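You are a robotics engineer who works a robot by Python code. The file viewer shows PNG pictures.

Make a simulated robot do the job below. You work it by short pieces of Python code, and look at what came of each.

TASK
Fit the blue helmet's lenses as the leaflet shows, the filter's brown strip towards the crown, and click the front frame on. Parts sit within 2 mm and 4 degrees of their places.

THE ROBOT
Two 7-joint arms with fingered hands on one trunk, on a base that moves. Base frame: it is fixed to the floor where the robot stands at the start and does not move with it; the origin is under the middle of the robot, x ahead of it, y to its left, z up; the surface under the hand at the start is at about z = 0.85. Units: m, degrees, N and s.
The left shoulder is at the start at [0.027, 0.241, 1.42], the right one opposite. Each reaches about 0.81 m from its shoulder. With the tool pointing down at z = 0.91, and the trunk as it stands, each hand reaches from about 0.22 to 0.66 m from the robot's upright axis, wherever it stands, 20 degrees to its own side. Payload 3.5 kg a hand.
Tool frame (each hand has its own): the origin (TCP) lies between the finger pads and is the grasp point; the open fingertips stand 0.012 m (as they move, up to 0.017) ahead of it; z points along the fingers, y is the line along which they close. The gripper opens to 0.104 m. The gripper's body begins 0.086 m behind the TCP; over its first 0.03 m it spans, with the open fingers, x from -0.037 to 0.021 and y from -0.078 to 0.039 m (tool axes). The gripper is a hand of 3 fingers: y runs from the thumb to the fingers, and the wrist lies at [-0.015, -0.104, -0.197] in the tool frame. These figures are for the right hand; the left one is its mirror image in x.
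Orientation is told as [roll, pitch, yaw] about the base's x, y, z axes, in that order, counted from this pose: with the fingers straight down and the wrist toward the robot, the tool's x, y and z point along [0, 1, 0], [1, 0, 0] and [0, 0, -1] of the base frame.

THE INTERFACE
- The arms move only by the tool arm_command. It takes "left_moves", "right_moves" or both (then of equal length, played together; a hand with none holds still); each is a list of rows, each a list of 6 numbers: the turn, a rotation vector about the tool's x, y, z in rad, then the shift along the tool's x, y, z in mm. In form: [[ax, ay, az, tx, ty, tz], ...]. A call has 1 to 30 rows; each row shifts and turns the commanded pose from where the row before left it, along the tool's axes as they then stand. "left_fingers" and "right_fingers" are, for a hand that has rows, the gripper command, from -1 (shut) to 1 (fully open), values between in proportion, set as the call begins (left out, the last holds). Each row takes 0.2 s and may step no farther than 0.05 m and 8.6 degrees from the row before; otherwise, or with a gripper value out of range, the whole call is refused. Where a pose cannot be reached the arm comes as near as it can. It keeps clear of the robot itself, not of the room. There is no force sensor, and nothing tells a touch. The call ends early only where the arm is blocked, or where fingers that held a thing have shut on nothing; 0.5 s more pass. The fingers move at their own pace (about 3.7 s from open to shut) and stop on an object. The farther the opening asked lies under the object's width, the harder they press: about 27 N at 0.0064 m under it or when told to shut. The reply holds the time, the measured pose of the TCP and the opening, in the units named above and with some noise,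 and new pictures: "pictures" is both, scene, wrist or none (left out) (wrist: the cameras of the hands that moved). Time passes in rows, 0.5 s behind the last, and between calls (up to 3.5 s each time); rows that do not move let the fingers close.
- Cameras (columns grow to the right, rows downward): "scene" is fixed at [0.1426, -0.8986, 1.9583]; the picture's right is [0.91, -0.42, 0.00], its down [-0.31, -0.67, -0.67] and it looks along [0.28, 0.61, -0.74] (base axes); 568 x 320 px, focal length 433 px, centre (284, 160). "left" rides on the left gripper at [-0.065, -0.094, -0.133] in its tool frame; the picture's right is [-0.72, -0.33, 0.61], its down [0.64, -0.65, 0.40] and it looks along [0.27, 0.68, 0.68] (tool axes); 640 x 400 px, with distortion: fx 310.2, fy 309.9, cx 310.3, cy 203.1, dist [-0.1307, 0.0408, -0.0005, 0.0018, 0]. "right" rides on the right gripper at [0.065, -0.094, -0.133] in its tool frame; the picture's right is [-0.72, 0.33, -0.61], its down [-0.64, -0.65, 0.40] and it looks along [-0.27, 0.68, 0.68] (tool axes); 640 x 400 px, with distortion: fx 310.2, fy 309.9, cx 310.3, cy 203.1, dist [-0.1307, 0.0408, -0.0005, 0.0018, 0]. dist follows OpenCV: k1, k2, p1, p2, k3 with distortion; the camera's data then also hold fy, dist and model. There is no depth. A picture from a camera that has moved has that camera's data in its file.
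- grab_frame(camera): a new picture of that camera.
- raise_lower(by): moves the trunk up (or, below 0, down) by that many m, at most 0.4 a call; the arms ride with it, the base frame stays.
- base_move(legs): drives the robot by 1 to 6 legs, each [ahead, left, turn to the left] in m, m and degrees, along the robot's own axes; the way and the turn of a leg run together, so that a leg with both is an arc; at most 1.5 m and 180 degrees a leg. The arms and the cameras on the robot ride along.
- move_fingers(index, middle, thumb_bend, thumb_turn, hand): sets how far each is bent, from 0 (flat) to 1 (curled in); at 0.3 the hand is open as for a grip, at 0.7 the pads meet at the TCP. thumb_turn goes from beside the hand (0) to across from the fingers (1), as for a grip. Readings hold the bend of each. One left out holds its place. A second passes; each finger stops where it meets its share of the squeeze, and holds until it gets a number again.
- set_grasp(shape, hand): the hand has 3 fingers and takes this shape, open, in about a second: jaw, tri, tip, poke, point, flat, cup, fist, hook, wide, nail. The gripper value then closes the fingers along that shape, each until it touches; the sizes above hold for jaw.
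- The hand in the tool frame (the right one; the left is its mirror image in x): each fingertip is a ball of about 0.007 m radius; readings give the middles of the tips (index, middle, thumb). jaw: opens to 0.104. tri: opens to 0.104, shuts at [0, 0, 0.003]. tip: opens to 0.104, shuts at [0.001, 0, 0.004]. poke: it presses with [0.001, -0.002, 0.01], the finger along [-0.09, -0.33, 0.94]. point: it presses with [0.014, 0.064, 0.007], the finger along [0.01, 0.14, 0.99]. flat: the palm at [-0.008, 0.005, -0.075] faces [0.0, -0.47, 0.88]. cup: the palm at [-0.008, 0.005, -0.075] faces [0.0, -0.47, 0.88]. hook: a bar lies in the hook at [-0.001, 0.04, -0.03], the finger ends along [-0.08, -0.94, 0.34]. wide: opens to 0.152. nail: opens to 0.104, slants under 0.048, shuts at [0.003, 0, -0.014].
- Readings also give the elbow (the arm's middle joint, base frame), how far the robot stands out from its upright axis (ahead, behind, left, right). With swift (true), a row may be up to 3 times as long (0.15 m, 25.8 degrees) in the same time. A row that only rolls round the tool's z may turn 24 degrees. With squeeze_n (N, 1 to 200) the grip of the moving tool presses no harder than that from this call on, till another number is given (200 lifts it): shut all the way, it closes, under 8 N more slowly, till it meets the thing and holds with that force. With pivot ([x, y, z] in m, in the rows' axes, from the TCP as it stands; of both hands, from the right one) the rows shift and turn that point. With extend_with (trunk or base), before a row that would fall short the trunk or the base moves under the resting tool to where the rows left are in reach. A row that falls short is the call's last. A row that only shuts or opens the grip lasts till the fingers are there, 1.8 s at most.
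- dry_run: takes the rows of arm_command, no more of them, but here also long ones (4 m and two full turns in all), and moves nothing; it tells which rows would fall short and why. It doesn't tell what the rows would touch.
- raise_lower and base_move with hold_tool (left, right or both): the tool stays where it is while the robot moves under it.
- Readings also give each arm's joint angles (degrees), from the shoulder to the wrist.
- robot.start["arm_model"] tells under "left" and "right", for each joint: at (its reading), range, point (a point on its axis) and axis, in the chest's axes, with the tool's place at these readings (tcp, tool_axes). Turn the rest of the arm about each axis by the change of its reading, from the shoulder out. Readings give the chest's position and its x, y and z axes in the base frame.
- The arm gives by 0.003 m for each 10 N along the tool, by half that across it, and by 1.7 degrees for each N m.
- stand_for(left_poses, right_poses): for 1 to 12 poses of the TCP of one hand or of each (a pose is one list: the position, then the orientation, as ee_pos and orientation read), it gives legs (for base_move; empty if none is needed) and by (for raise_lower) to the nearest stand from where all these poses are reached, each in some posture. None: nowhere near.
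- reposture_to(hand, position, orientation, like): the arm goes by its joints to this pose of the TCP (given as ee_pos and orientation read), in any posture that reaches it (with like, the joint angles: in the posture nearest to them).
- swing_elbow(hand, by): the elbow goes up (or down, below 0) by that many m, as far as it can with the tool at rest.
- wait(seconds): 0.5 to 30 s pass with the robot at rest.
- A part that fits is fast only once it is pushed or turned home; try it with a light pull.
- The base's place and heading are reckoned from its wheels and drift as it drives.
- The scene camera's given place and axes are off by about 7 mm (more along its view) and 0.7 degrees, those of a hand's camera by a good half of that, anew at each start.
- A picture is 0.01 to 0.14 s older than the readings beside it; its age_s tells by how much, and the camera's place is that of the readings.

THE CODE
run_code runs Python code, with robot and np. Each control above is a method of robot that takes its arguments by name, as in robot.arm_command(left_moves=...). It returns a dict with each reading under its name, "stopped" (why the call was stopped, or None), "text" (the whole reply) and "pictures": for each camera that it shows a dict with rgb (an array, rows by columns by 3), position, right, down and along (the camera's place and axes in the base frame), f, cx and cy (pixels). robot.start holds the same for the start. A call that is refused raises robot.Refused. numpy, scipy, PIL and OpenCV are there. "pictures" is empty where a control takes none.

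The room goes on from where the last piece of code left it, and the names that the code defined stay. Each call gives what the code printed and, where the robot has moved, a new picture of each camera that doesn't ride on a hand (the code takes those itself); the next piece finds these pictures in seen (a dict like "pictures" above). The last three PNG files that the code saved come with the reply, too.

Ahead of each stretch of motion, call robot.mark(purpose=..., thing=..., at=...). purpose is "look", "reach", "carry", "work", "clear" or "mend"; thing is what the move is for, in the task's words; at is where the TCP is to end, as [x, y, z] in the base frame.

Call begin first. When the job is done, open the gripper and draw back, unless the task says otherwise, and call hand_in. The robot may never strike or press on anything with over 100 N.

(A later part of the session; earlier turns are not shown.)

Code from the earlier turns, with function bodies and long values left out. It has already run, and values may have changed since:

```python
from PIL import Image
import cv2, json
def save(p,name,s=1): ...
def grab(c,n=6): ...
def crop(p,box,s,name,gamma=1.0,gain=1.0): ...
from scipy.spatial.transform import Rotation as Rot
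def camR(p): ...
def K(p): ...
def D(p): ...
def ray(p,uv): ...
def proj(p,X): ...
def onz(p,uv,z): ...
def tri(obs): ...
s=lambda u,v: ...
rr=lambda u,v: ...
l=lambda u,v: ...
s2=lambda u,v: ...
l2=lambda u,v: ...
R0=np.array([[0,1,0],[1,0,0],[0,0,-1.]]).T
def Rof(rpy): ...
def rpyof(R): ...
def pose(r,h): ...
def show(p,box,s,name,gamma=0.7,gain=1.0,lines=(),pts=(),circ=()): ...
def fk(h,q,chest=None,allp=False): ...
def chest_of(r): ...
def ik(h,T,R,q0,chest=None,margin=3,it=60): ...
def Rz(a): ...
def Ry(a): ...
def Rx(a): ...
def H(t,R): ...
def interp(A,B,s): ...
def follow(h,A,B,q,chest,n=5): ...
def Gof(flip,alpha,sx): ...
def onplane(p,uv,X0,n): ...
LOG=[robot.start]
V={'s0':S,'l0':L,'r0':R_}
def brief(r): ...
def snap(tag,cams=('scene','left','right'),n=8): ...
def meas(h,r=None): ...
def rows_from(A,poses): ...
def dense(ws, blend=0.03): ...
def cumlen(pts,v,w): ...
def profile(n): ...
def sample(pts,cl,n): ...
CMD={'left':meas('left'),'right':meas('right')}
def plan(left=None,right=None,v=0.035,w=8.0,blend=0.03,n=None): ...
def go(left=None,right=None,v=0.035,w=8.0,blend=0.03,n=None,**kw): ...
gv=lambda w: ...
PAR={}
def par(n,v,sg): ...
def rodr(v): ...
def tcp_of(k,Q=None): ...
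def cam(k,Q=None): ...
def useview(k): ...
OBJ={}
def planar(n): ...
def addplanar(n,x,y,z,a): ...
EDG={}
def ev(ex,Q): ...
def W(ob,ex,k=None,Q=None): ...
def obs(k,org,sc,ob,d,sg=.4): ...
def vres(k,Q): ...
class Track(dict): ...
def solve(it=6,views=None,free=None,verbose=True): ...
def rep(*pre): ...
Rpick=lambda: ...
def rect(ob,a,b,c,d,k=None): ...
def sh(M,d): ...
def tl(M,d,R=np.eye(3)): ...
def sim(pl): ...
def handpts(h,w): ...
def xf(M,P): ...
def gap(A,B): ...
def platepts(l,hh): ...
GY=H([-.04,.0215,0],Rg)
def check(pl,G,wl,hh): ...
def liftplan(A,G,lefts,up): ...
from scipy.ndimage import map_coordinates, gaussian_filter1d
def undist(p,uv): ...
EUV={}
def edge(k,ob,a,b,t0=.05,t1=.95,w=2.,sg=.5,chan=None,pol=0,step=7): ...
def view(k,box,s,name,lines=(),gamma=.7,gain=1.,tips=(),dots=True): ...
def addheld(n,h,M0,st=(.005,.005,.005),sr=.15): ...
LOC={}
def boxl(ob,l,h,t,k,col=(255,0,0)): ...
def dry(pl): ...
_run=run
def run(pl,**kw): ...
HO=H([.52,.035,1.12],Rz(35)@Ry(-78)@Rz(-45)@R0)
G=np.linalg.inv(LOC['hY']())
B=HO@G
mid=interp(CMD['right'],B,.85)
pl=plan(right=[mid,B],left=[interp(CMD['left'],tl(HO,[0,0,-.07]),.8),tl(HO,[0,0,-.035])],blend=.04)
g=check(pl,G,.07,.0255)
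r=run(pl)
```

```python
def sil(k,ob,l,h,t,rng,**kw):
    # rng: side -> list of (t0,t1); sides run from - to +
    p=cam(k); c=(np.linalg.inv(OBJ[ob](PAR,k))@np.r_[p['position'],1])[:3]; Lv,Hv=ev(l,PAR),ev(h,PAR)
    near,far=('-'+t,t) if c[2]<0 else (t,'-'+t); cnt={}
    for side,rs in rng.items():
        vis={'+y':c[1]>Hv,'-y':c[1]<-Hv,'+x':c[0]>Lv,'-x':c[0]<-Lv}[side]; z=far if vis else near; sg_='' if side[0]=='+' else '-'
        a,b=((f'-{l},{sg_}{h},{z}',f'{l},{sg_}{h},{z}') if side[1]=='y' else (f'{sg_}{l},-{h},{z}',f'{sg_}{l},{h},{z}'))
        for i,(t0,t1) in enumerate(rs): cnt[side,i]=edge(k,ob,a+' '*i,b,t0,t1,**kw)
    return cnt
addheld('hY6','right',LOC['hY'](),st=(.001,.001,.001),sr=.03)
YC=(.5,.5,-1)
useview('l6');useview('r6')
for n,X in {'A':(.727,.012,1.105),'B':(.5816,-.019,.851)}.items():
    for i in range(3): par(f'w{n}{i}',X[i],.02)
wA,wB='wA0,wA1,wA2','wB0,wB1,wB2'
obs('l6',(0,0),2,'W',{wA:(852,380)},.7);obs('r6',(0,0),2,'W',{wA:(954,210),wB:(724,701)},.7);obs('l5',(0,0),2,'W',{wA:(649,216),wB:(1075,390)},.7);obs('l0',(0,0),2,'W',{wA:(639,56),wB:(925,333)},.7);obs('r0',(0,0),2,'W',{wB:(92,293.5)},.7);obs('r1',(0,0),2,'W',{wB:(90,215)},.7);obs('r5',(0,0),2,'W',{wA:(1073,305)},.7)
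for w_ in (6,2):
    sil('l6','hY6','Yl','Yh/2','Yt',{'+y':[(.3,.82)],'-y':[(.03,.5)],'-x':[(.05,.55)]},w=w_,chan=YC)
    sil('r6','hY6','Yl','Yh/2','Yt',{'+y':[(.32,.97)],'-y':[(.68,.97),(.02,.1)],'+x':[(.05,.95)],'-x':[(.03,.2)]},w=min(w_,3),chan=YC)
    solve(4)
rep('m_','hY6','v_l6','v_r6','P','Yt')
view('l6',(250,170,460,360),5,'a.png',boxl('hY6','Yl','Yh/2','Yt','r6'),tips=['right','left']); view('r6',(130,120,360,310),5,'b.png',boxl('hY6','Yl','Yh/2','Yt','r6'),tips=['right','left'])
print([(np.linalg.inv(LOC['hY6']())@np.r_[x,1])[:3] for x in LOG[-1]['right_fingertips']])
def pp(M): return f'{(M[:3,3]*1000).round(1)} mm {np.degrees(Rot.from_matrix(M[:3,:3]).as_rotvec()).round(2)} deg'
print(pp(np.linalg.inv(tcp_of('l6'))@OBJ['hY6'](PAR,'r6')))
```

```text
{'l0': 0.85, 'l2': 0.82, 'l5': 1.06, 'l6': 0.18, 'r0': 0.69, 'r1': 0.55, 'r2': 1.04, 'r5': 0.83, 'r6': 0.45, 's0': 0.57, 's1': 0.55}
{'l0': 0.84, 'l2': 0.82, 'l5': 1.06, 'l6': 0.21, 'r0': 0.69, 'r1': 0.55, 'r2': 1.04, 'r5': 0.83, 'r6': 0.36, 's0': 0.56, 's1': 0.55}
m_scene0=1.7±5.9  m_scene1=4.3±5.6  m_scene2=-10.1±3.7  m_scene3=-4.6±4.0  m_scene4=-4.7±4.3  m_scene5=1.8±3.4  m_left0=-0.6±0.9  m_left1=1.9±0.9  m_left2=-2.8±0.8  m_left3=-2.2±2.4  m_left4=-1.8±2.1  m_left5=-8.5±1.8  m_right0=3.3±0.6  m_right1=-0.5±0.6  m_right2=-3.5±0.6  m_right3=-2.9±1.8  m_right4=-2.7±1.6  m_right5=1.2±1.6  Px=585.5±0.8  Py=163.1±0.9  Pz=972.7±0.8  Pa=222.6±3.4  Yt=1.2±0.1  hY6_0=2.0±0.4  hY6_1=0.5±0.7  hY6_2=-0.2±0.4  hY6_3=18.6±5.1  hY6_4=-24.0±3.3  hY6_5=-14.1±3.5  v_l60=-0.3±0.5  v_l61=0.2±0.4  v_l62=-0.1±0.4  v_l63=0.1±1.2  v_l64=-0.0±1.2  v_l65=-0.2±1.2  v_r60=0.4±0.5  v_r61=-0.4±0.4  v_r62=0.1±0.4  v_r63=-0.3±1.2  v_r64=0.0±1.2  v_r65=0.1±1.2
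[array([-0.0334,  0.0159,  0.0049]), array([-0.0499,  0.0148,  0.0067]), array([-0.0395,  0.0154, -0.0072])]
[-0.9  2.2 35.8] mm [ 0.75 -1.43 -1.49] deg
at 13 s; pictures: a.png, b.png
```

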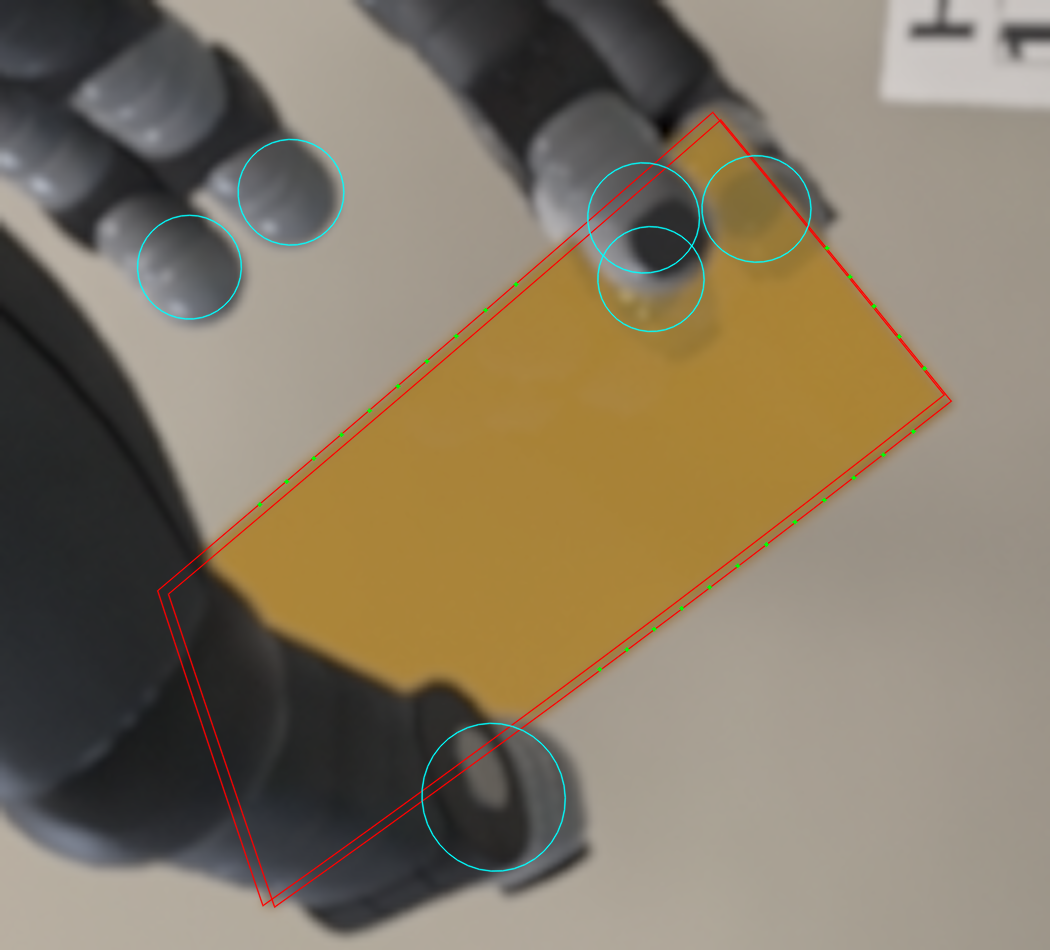

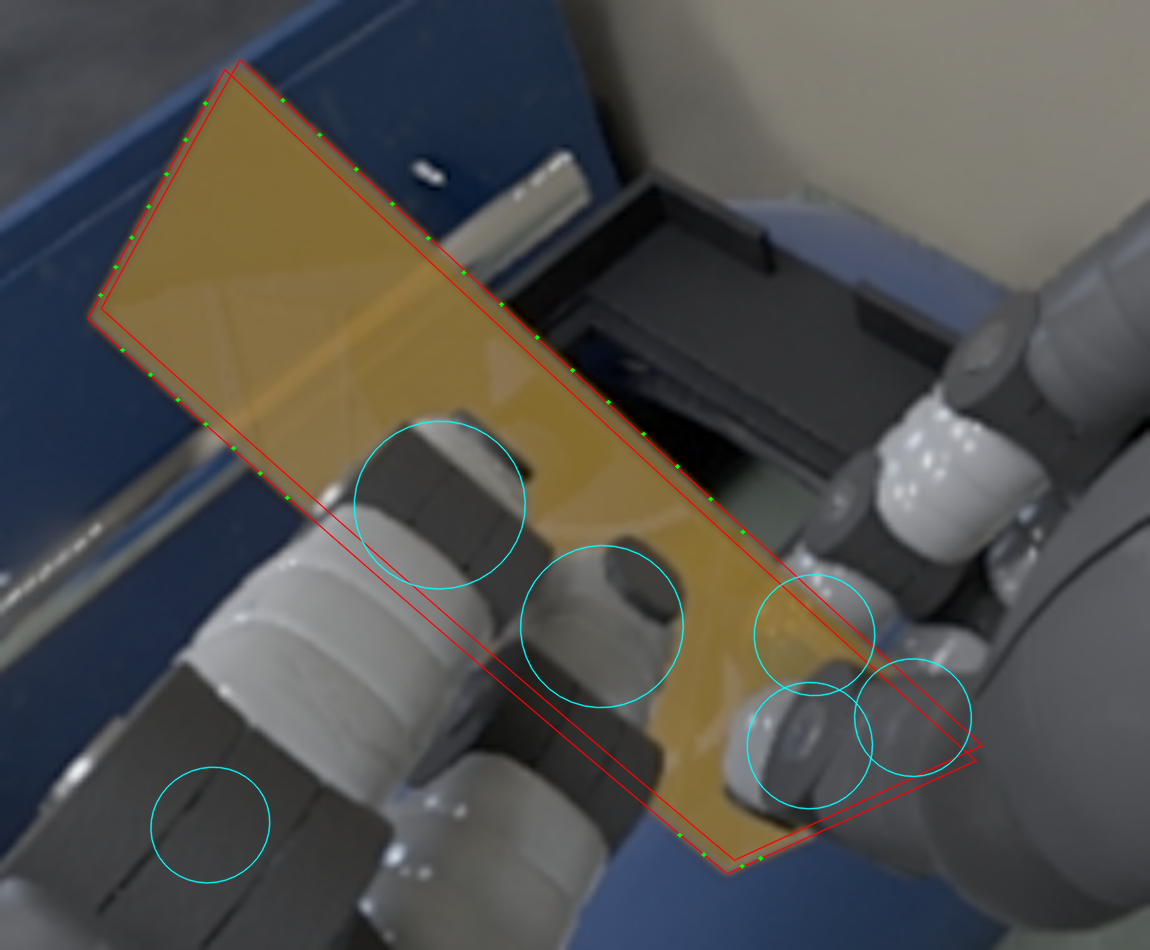

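```python
def rel(h,k,T): return CMD[h]@np.linalg.inv(tcp_of(k))@T
T=OBJ['hY6'](PAR,'r6')@H([-.001,0,-.006],np.eye(3))
robot.mark(purpose='reach',thing='yellow inner lens',at=[float(x) for x in T[:3,3]])
r=go(left=[rel('left','l6',T)],v=0.012)
snap(7,('left','right')); useview('l7');useview('r7')
for w_ in (4,2):
    sil('l7','hY6','Yl','Yh/2','Yt',{'+y':[(.27,.35),(.7,.8)],'-y':[(.03,.45)],'-x':[(.05,.55)]},w=w_,chan=YC)
    sil('r7','hY6','Yl','Yh/2','Yt',{'+y':[(.85,.97)],'-y':[(.75,.97)],'+x':[(.05,.95)]},w=2,chan=YC)
    solve(3)
view('l7',(220,170,440,370),5,'a.png',boxl('hY6','Yl','Yh/2','Yt','r7'),tips=['right','left']); view('r7',(130,110,360,310),5,'b.png',boxl('hY6','Yl','Yh/2','Yt','r7'),tips=['right','left'])
print(pp(np.linalg.inv(tcp_of('l7'))@OBJ['hY6'](PAR,'r7'))); rep('m_','v_l7','v_r7')
```

```text
4 rows: every row is in reach
t 13.9 stopped None
left [0.5181, 0.0309, 1.1213] [70.9, -44.5, -41.6] w 0.0717 bend [0.43, 0.44, 0.42, 0.99] q [37.4, 6.6, -74.6, 93.6, -67.6, -83.8, 40.9]
    tips [[-0.0067, 0.0415, 0.0057], [0.0107, 0.0417, 0.004], [0.0002, -0.042, 0.0035]]
right [0.5423, -0.0007, 1.1061] [44.3, 8.2, 35.1] w 0.0 bend [0.7, 0.7, 0.7, 1.0] q [56.3, 2.8, -21.5, 59.0, 63.6, -84.6, 6.9]
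    tips [[0.0064, 0.0053, 0.0032], [-0.0108, 0.0049, 0.0053], [0.0012, -0.0072, 0.0029]]
left err mm [ 0.6  1.1 -0.2] deg [0.41 0.24 0.15]
{'l0': 0.84, 'l2': 0.82, 'l5': 1.07, 'l6': 0.18, 'l7': 0.26, 'r0': 0.69, 'r1': 0.55, 'r2': 1.04, 'r5': 0.83, 'r6': 0.58, 'r7': 0.96, 's0': 0.57, 's1': 0.55}
{'l0': 0.84, 'l2': 0.82, 'l5': 1.07, 'l6': 0.18, 'l7': 0.26, 'r0': 0.69, 'r1': 0.55, 'r2': 1.04, 'r5': 0.83, 'r6': 0.59, 'r7': 0.96, 's0': 0.57, 's1': 0.55}
[ 2.  -1.2  5.7] mm [ 0.07 -0.25 -0.09] deg
m_scene0=1.7±5.9  m_scene1=4.3±5.6  m_scene2=-10.1±3.7  m_scene3=-4.7±4.0  m_scene4=-4.8±4.3  m_scene5=1.4±3.4  m_left0=-0.2±0.8  m_left1=1.9±0.8  m_left2=-3.1±0.8  m_left3=-2.5±2.4  m_left4=-2.6±2.0  m_left5=-8.8±1.7  m_right0=3.3±0.6  m_right1=-0.5±0.6  m_right2=-3.6±0.5  m_right3=-2.7±1.7  m_right4=-2.9±1.5  m_right5=0.8±1.5  v_l70=-0.1±0.5  v_l71=-0.1±0.4  v_l72=-0.3±0.4  v_l73=0.2±1.2  v_l74=-0.1±1.2  v_l75=-0.0±1.2  v_r70=0.1±0.5  v_r71=0.1±0.4  v_r72=0.3±0.4  v_r73=-0.1±1.2  v_r74=0.1±1.2  v_r75=0.0±1.2
at 14 s; pictures: scene, a.png, b.png
```

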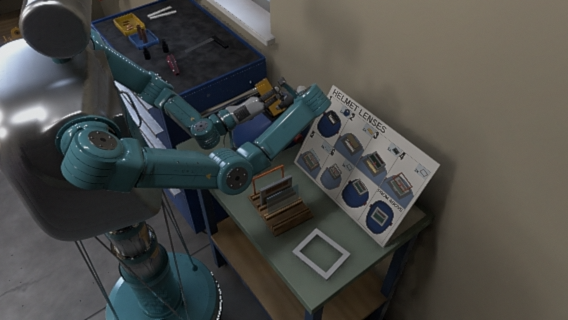

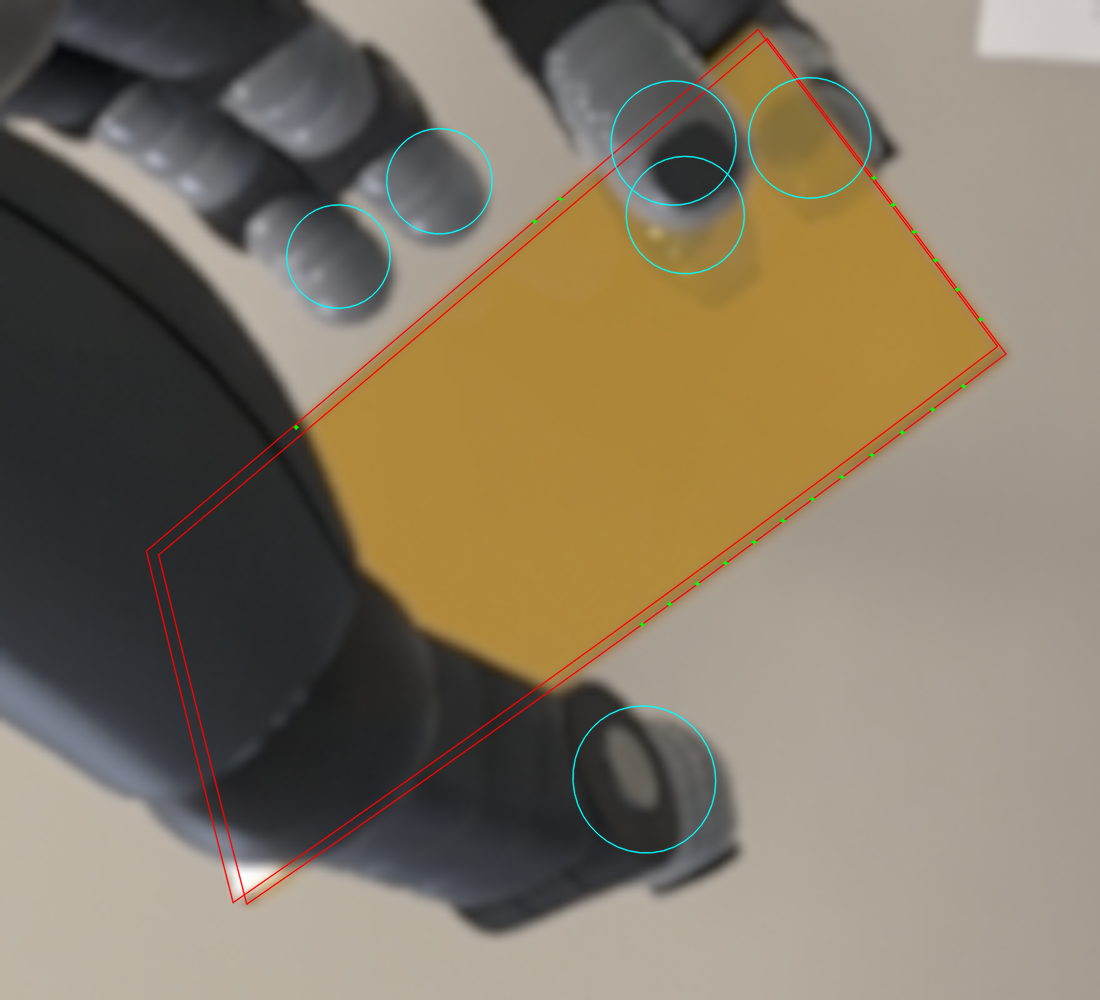

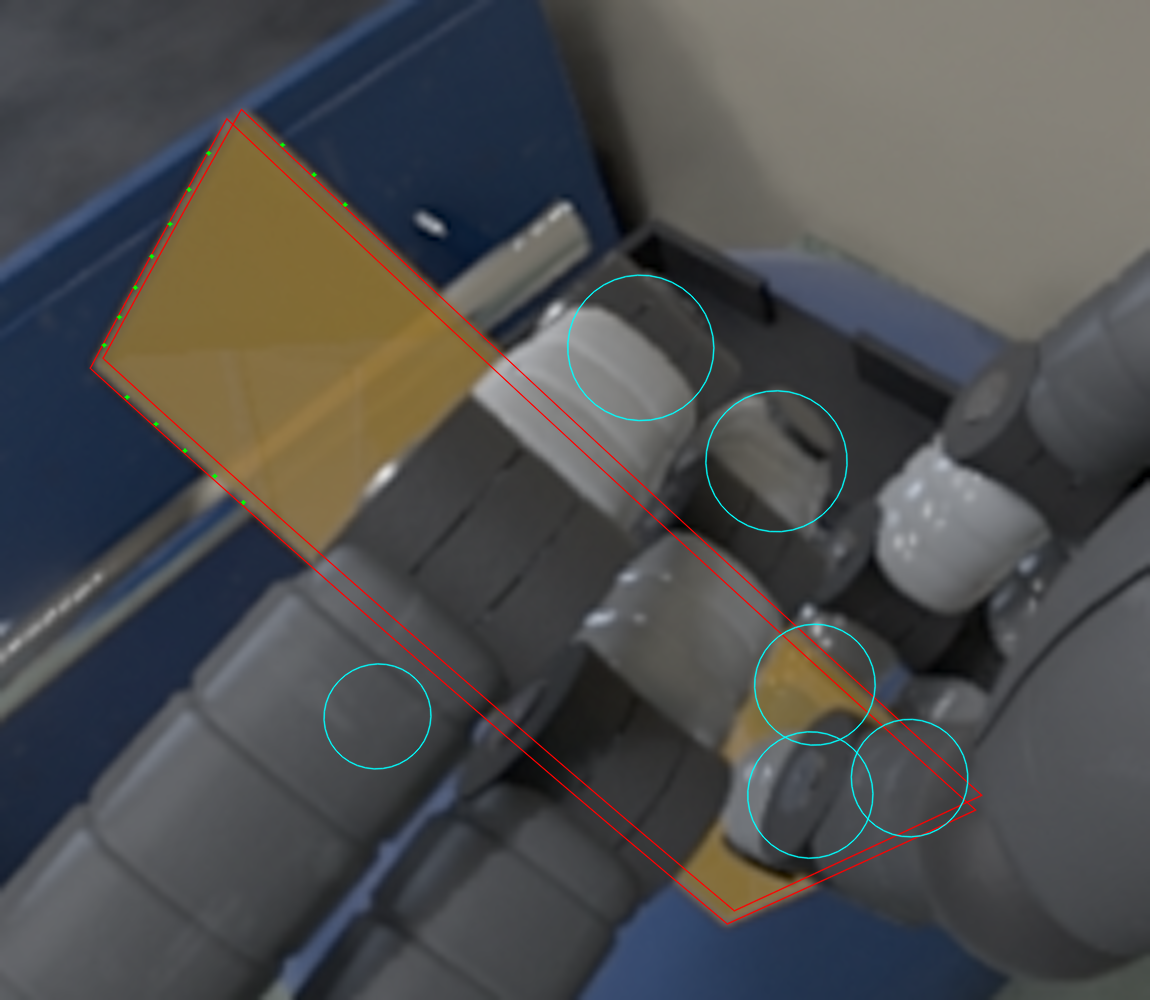

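```python
def hold(h,n,**kw): return _run({h:[CMD[h]]*n},**kw)
r=hold('left',1,left_fingers=-1,squeeze_n=7)
snap(8,('left','right')); useview('l8');useview('r8')
view('l8',(220,170,440,370),5,'a.png',boxl('hY6','Yl','Yh/2','Yt','r8'),tips=['right','left']); view('r8',(130,110,360,310),5,'b.png',boxl('hY6','Yl','Yh/2','Yt','r8'),tips=['right','left'])
```

```text
t 16.0 stopped None
left [0.5171, 0.0313, 1.1215] [70.9, -44.6, -41.4] w 0.0399 bend [0.57, 0.55, 0.55, 1.0] q [37.4, 6.5, -74.6, 93.6, -67.6, -83.9, 40.9]
    tips [[-0.0058, 0.0245, 0.0043], [0.0115, 0.0264, 0.0028], [-0.0001, -0.0264, 0.0014]]
right [0.5418, 0.0001, 1.1048] [44.3, 8.2, 35.1] w 0.0 bend [0.7, 0.71, 0.7, 1.0] q [56.2, 2.8, -21.6, 59.1, 63.5, -84.6, 6.9]
    tips [[0.0064, 0.0053, 0.0032], [-0.0114, 0.0039, 0.003], [0.0015, -0.0084, 0.003]]
left err mm [-0.4  1.5  0. ] deg [0.34 0.16 0.35]
at 16 s; pictures: scene, a.png, b.png
```

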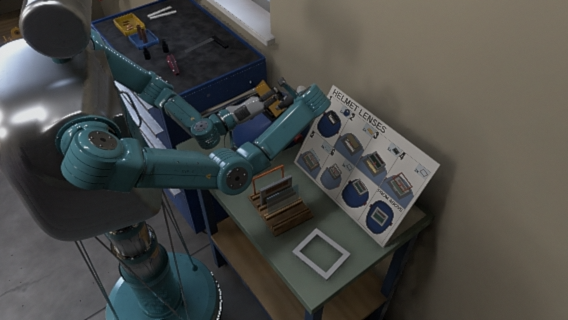

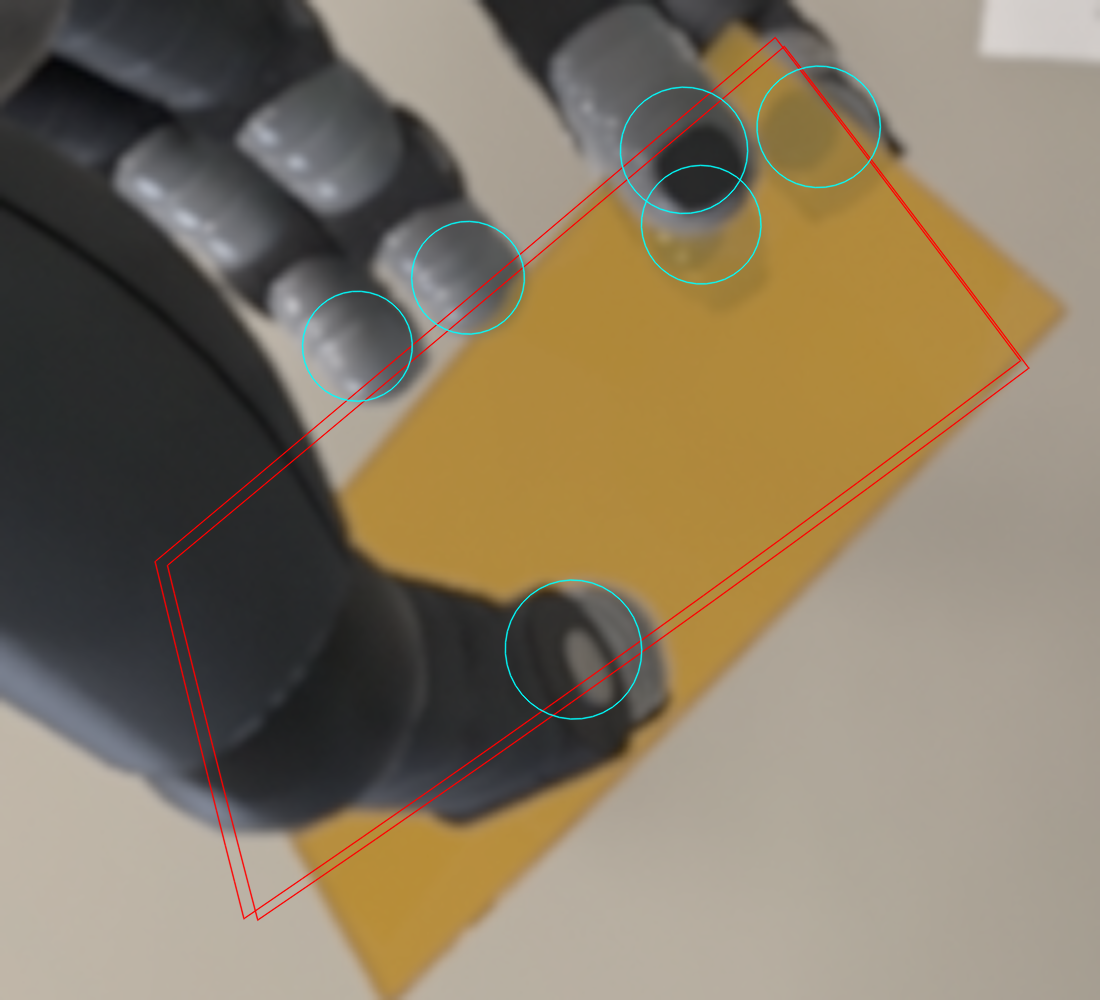

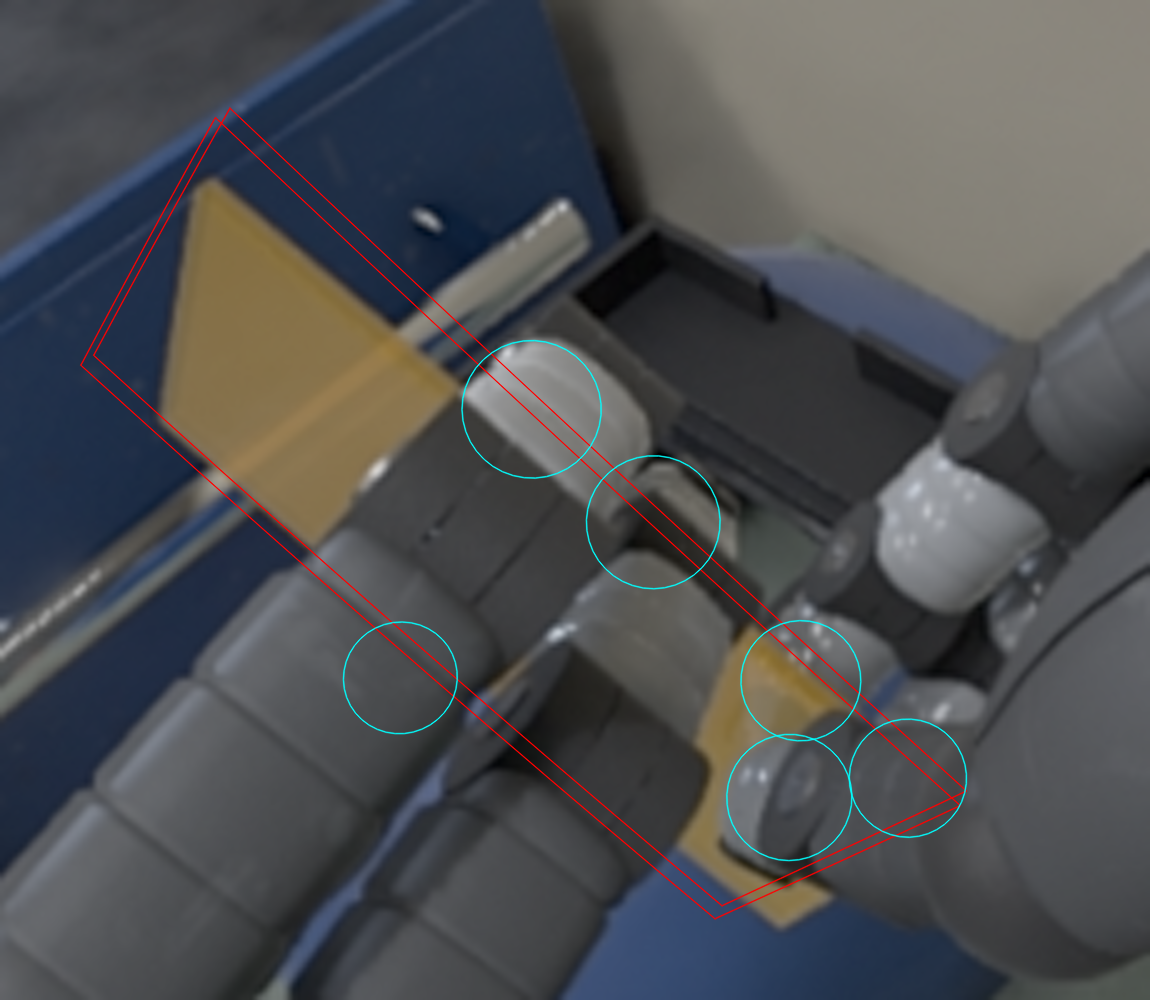

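```python
print(r['text'])
snap(9,('left','right'))
print(V['l9']['position'],V['l8']['position'])
crop(V['l9'],(220,160,460,400),5,'a.png',.7); crop(V['r9'],(130,110,360,320),5,'b.png',.7)
```

```text
time: 16.0
left_ee_pos: [0.5171, 0.0313, 1.1215]
left_orientation: [70.9, -44.6, -41.4]
left_grip_width: 0.0399
left_shape: jaw
left_bend: [0.57, 0.55, 0.55, 1.0]
left_fingertips: [[-0.0058, 0.0245, 0.0043], [0.0115, 0.0264, 0.0028], [-0.0001, -0.0264, 0.0014]]
left_joint angles: [37.4, 6.5, -74.6, 93.6, -67.6, -83.9, 40.9]
left_elbow: [0.2151, 0.2469, 1.096]
right_ee_pos: [0.5418, 0.0001, 1.1048]
right_orientation: [44.3, 8.2, 35.1]
right_grip_width: 0.0
right_shape: jaw
right_bend: [0.7, 0.71, 0.7, 1.0]
right_fingertips: [[0.0064, 0.0053, 0.0032], [-0.0114, 0.0039, 0.003], [0.0015, -0.0084, 0.003]]
right_joint angles: [56.2, 2.8, -21.6, 59.1, 63.5, -84.6, 6.9]
right_elbow: [0.2951, -0.2448, 1.1849]
left joints allow a turn about the tool's z of: [180.0, -50.0]
trunk travel left (down, up): [-0.435, 0.319]
robot x, y, heading: [-0.0005, 0.0022, 0.4]
stands out: [0.624, 0.24, 0.307, 0.309]
chest position: [0.0158, -0.0008, 1.341]
chest axes: [[0.999, 0.0, -0.045], [0.0, 1.0, 0.0], [0.045, 0.0, 0.999]]
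[ 0.3803 -0.0427  1.0422] [ 0.3803 -0.0427  1.0422]
at 16 s; pictures: a.png, b.png
```

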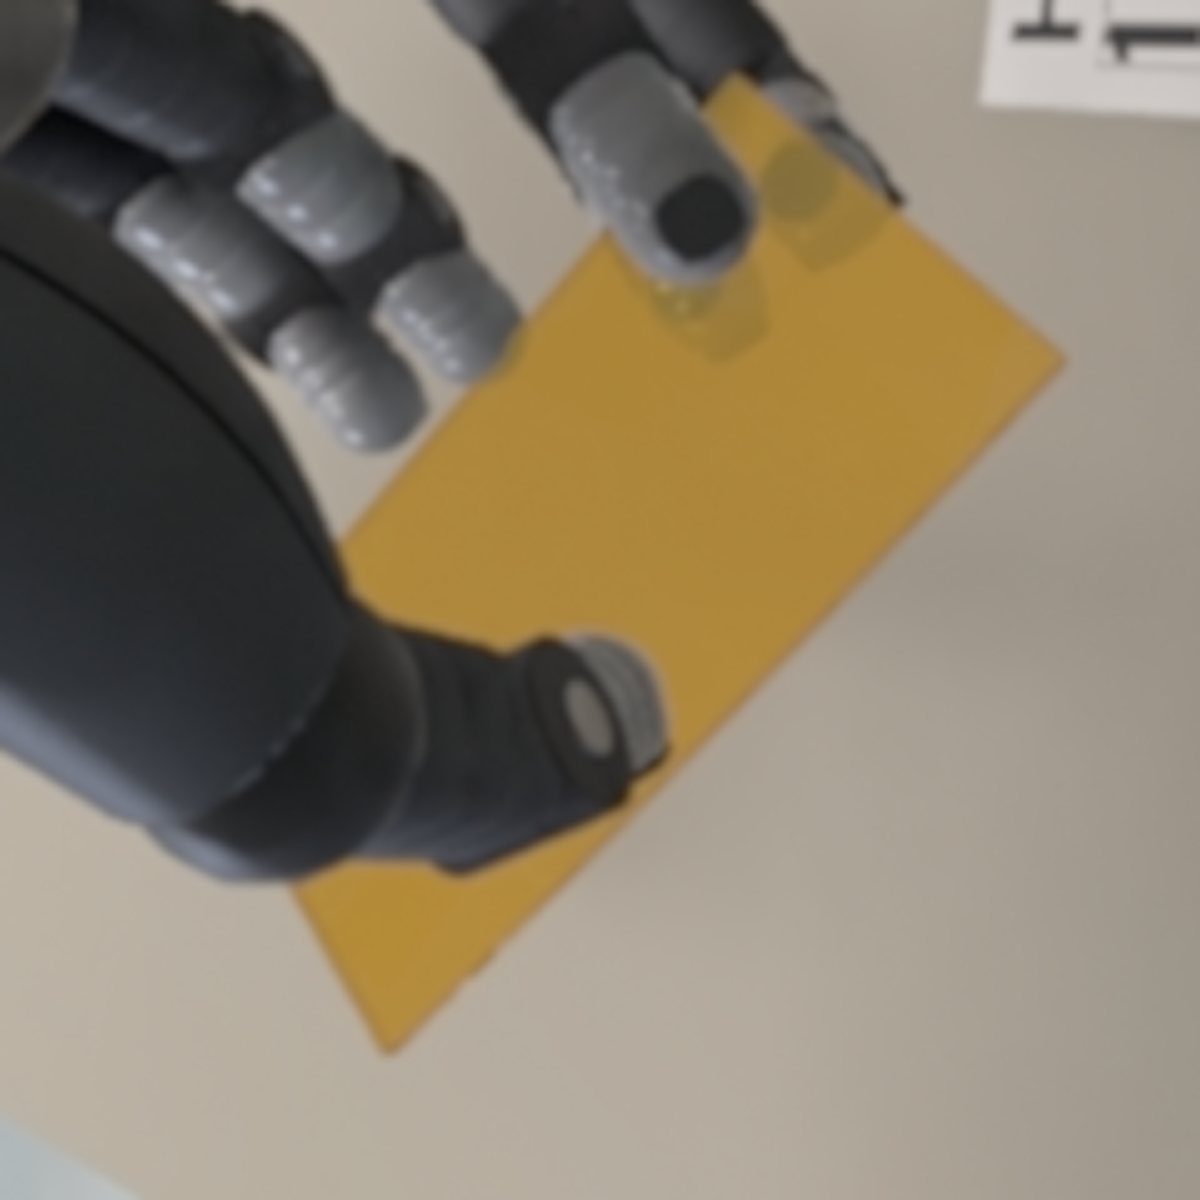

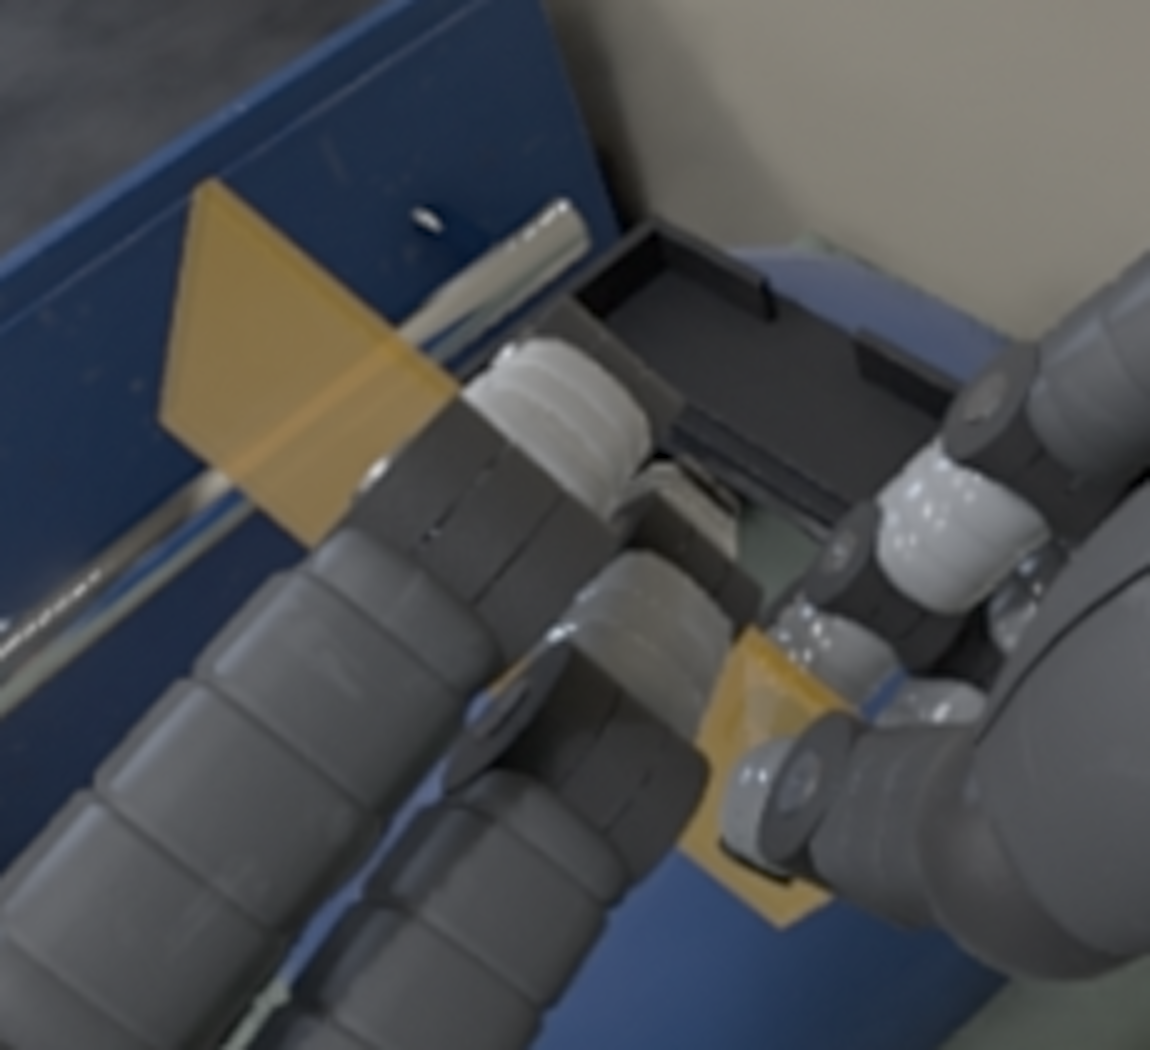

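```python
addheld('hY9','right',LOC['hY6'](),st=(.01,.01,.01),sr=.3)
obs('l9',(220,160),5,'hY9',{'-Yl,Yh/2,0':(736,70),'-Yl,-Yh/2,0':(1068,360),'Yl,-Yh/2,0':(388,1058)},1.)
obs('r9',(130,110),5,'hY9',{'Yl,Yh/2,0':(205,181),'Yl,-Yh/2,-Yt':(157,420),'-Yl,-Yh/2,-Yt':(780,931)},1.)
solve(6,views=['l9','r9'],free=lambda n:n.startswith(('hY9','v_')))
for w_ in (3,2):
    sil('l9','hY9','Yl','Yh/2','Yt',{'+y':[(.25,.37),(.65,.75)],'-y':[(.03,.55),(.75,.97)],'-x':[(.05,.45)],'+x':[(.03,.35)]},w=w_,chan=YC)
    sil('r9','hY9','Yl','Yh/2','Yt',{'+y':[(.7,.97)],'-y':[(.78,.97),(.02,.12)],'+x':[(.05,.95)],'-x':[(.03,.2)]},w=w_,chan=YC)
    solve(4,views=['l9','r9'],free=lambda n:n.startswith(('hY9','v_')))
Mo=OBJ['hY9'](PAR,'r9'); X=np.linalg.inv(tcp_of('l9'))@Mo; print(pp(X)); rep('hY9','v_l9','v_r9')
print('left tips in lens frame',[(np.linalg.inv(X)@np.r_[x,1])[:3] for x in LOG[-1]['left_fingertips']])
print('right tips in lens frame',[(np.linalg.inv(LOC['hY9']())@np.r_[x,1])[:3] for x in LOG[-1]['right_fingertips']])
print('edges in left tool',(X@[0,.0255,0,1])[:3],(X@[0,-.0255,0,1])[:3])
view('l9',(220,160,460,400),5,'a.png',boxl('hY9','Yl','Yh/2','Yt','r9'),tips=['right','left'])
```

```text
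{'l9': 0.6, 'r9': 0.46}
{'l9': 0.57, 'r9': 0.26}
{'l9': 0.57, 'r9': 0.24}
[-1.9 -7.6 10.3] mm [-7.69 -3.57 -9.29] deg
hY9_0=-4.0±0.1  hY9_1=-5.0±0.3  hY9_2=3.1±0.2  hY9_3=-134.2±3.6  hY9_4=-55.5±2.6  hY9_5=-163.3±2.3  v_l90=-0.1±0.4  v_l91=-0.6±0.4  v_l92=-0.4±0.4  v_l93=-0.2±1.2  v_l94=-0.2±1.2  v_l95=0.0±1.2  v_r90=0.1±0.4  v_r91=0.6±0.4  v_r92=0.4±0.4  v_r93=0.2±1.2  v_r94=0.2±1.2  v_r95=-0.1±1.2
left tips in lens frame [array([-0.0093,  0.0315, -0.0013]), array([ 0.0073,  0.0364, -0.0034]), array([ 0.0041, -0.0169, -0.0115])]
right tips in lens frame [array([-0.0322,  0.0154,  0.006 ]), array([-0.0498,  0.0125,  0.0067]), array([-0.0388,  0.0154, -0.0069])]
edges in left tool [0.0023 0.0173 0.007 ] [-0.0061 -0.0325  0.0135]
at 16 s; pictures: a.png
```

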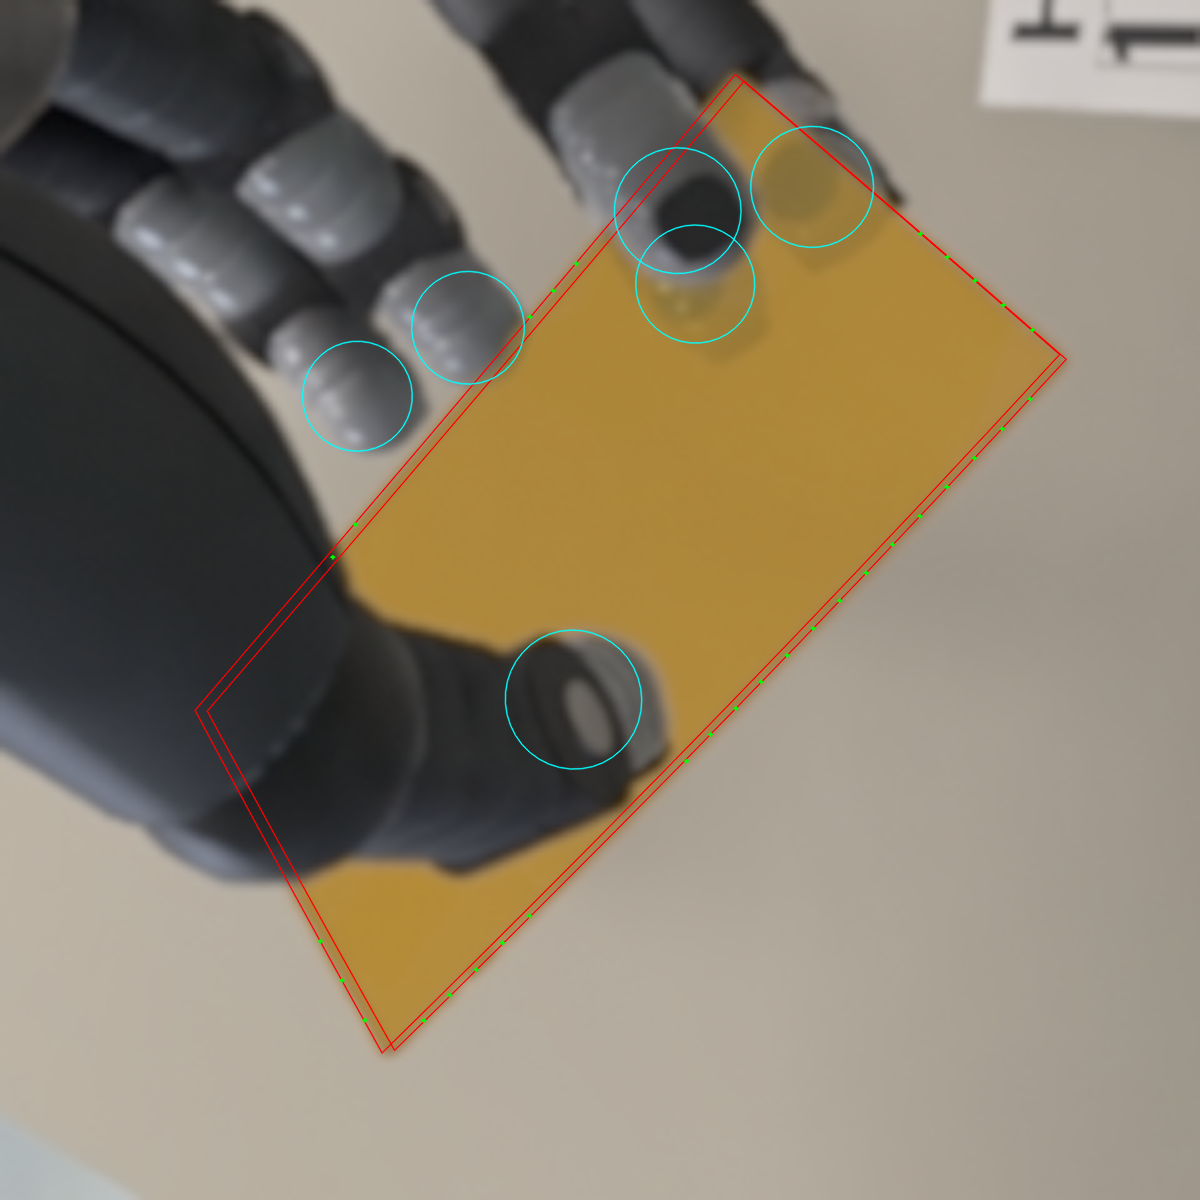

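```python
robot.mark(purpose='mend',thing='yellow inner lens',at=[float(x) for x in Mo[:3,3]])
A=CMD['left']
r=_run({'left':[tl(A,[0,0,-.002]),tl(A,[0,0,-.003]),tl(A,[0,-.002,-.003],Rz(-3)),tl(A,[-.001,-.004,-.003],Rz(-6)),tl(A,[-.002,-.006,-.003],Rz(-8))]},left_fingers=gv(.064))
snap(10,('left','right'));useview('l10');useview('r10')
def fitY(name,tag,prev,h='right',rl=None,rr_=None,ws=(7,3,2)):
    addheld(name,h,prev,st=(.01,.01,.01),sr=.3); ks=[]
    for w_ in ws:
        ks=[]
        for k,rg in (('l'+str(tag),rl),('r'+str(tag),rr_)):
            if rg: sil(k,name,'Yl','Yh/2','Yt',rg,w=w_,chan=YC); ks.append(k)
        solve(5,views=ks,free=lambda n:n.startswith((name+'_','v_')),verbose=w_==ws[-1])
RL={'+y':[(.27,.36),(.65,.72)],'-y':[(.03,.42)],'-x':[(.05,.45)]};RR={'+y':[(.82,.97)],'-y':[(.8,.97),(.02,.09)],'+x':[(.05,.95)],'-x':[(.03,.18)]}
fitY('hY10',10,LOC['hY9'](),rl=RL,rr_=RR)
Mo=OBJ['hY10'](PAR,'r10'); X=np.linalg.inv(tcp_of('l10'))@Mo; print(pp(X)); rep('hY10','v_l10','v_r10')
print('left tips in lens frame',[(np.linalg.inv(X)@np.r_[x,1])[:3] for x in LOG[-1]['left_fingertips']])
view('l10',(220,160,460,400),4,'a.png',boxl('hY10','Yl','Yh/2','Yt','r10'),tips=['right','left']); view('r10',(130,110,360,310),4,'b.png',boxl('hY10','Yl','Yh/2','Yt','r10'),tips=['right','left'])
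```

```text
t 17.3 stopped None
left [0.5141, 0.0302, 1.1149] [67.5, -52.4, -37.3] w 0.062 bend [0.45, 0.46, 0.47, 0.99] q [35.9, 4.4, -74.7, 89.4, -73.3, -86.6, 50.5]
    tips [[-0.0057, 0.0392, 0.0038], [0.0111, 0.0391, 0.005], [-0.0007, -0.0403, 0.0034]]
right [0.5406, -0.0007, 1.1059] [44.5, 8.2, 34.9] w 0.0001 bend [0.7, 0.71, 0.7, 1.0] q [56.3, 2.8, -21.5, 59.0, 63.6, -84.6, 6.9]
    tips [[0.0064, 0.0053, 0.0032], [-0.0115, 0.0051, 0.0033], [0.0012, -0.0074, 0.0028]]
left err mm [ 1.6  0.7 -1.7] deg [ 0.05 -0.01  0.03]
{'l10': 0.2, 'r10': 0.24}
[ 4.   1.1 10.5] mm [-3.41 -1.31  1.07] deg
v_r10=-0.8±0.4  v_l100=0.4±0.4  v_l101=-0.3±0.4  v_l102=-0.2±0.4  v_l103=-0.1±1.2  v_l104=0.1±1.2  v_l105=0.1±1.2  v_r100=-0.4±0.4  v_r101=0.3±0.4  v_r102=0.2±0.4  v_r103=0.1±1.2  v_r104=-0.1±1.2  v_r105=-0.0±1.2  hY10_0=1.1±0.2  hY10_1=2.2±0.4  hY10_2=1.7±0.2  hY10_3=69.1±4.5  hY10_4=44.0±3.4  hY10_5=33.4±3.7
left tips in lens frame [array([-0.0091,  0.0386, -0.0042]), array([ 0.0077,  0.0382, -0.0034]), array([-0.0056, -0.0408, -0.0094])]
at 17 s; pictures: scene, a.png, b.png
```

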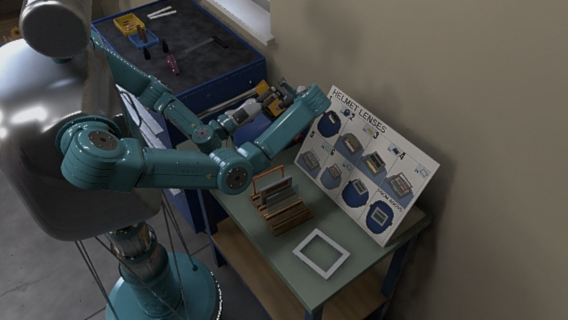

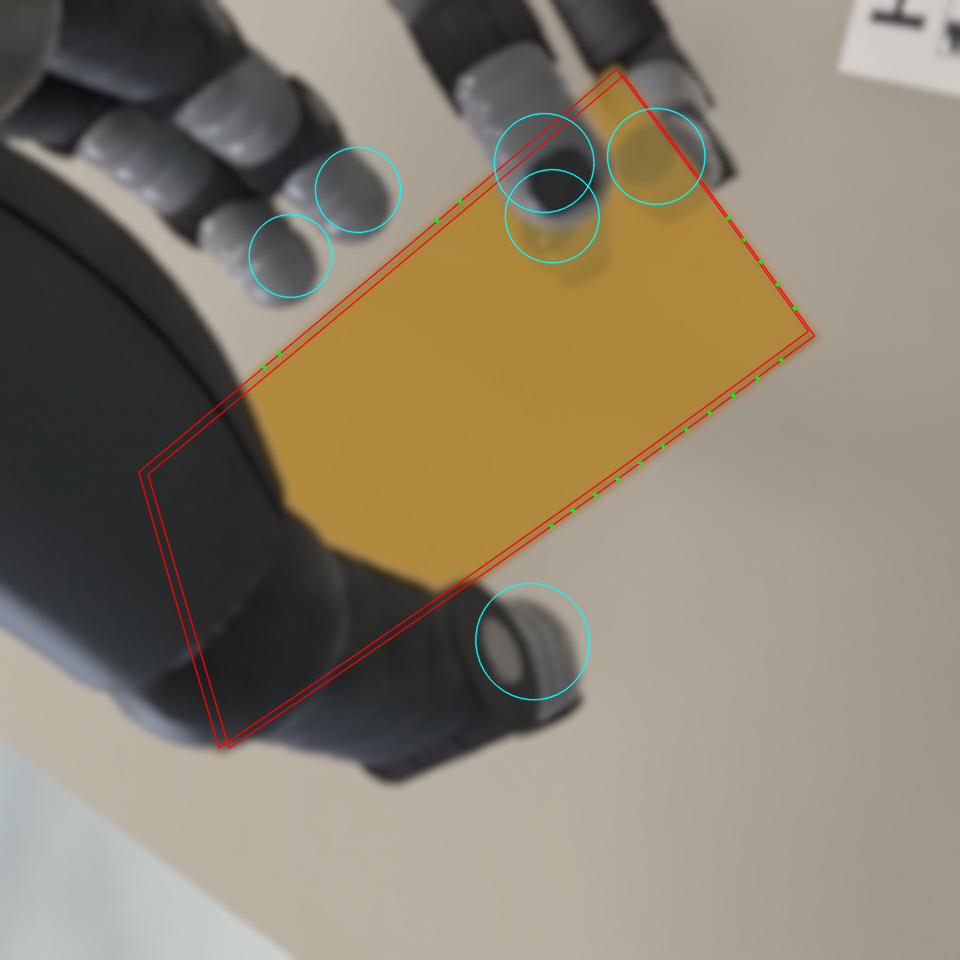

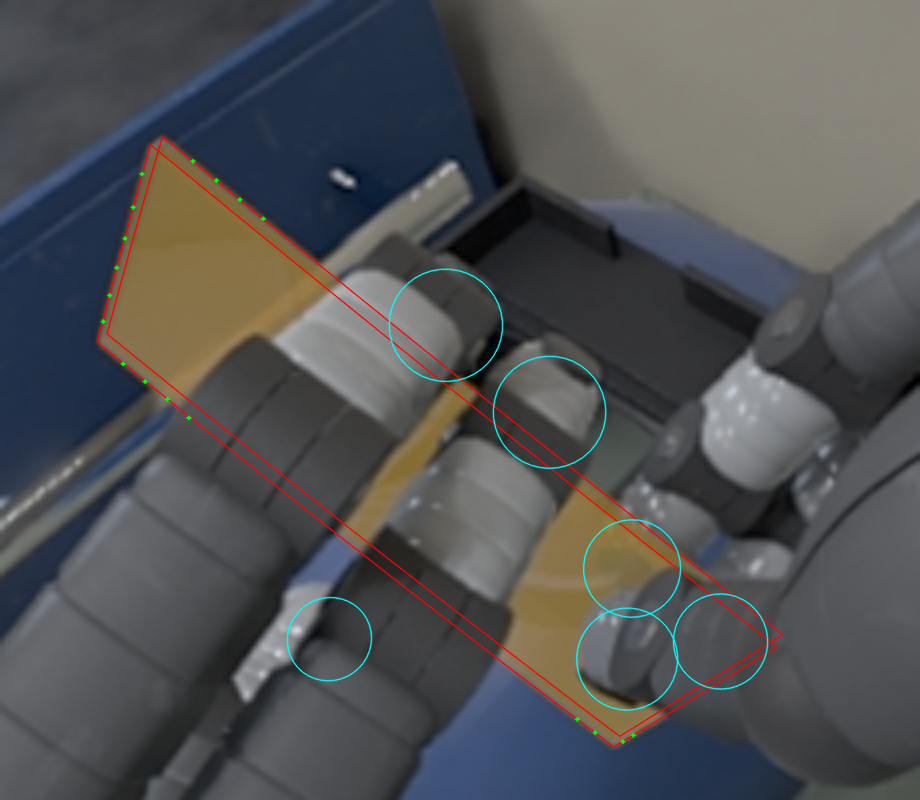

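```python
T=Mo@np.linalg.inv(H([.0015,-.0005,.0012],Rx(2.5)))
r=go(left=[rel('left','l10',T)],v=0.006,w=4)
snap(11,('left','right'));useview('l11');useview('r11')
fitY('hY11',11,LOC['hY10'](),rl=RL,rr_=RR,ws=(4,2))
Mo=OBJ['hY11'](PAR,'r11'); X=np.linalg.inv(tcp_of('l11'))@Mo; print(pp(X)); rep('hY11')
print('left tips in lens frame',[(np.linalg.inv(X)@np.r_[x,1])[:3] for x in LOG[-1]['left_fingertips']])
view('l11',(220,160,460,400),4,'a.png',boxl('hY11','Yl','Yh/2','Yt','r11'),tips=['right','left']); view('r11',(130,110,360,310),4,'b.png',boxl('hY11','Yl','Yh/2','Yt','r11'),tips=['right','left'])
```

```text
2 rows: every row is in reach
t 18.1 stopped None
left [0.5205, 0.0368, 1.1149] [73.6, -53.0, -46.6] w 0.062 bend [0.45, 0.46, 0.47, 0.99] q [37.7, 9.1, -77.7, 90.6, -74.1, -83.5, 54.2]
    tips [[-0.0057, 0.0392, 0.0038], [0.0111, 0.0391, 0.005], [-0.0007, -0.0403, 0.0034]]
right [0.5406, -0.0004, 1.1059] [44.5, 8.2, 34.9] w 0.0001 bend [0.7, 0.71, 0.7, 1.0] q [56.3, 2.8, -21.5, 59.0, 63.6, -84.6, 6.9]
    tips [[0.0064, 0.0053, 0.0032], [-0.0115, 0.0051, 0.0033], [0.0012, -0.0074, 0.0028]]
left err mm [ 0.8  0.8 -2. ] deg [0.15 0.42 0.23]
{'l11': 0.17, 'r11': 0.16}
[1.1 0.  2.5] mm [ 2.21 -0.03 -0.31] deg
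hY11_0=-0.0±0.2  hY11_1=-0.1±0.4  hY11_2=0.0±0.2  hY11_3=1.7±4.5  hY11_4=-0.1±3.3  hY11_5=-0.9±3.6
left tips in lens frame [array([-0.007 ,  0.0392, -0.0002]), array([0.0098, 0.0392, 0.001 ]), array([-0.0015, -0.0403,  0.0025])]
at 18 s; pictures: scene, a.png, b.png
```

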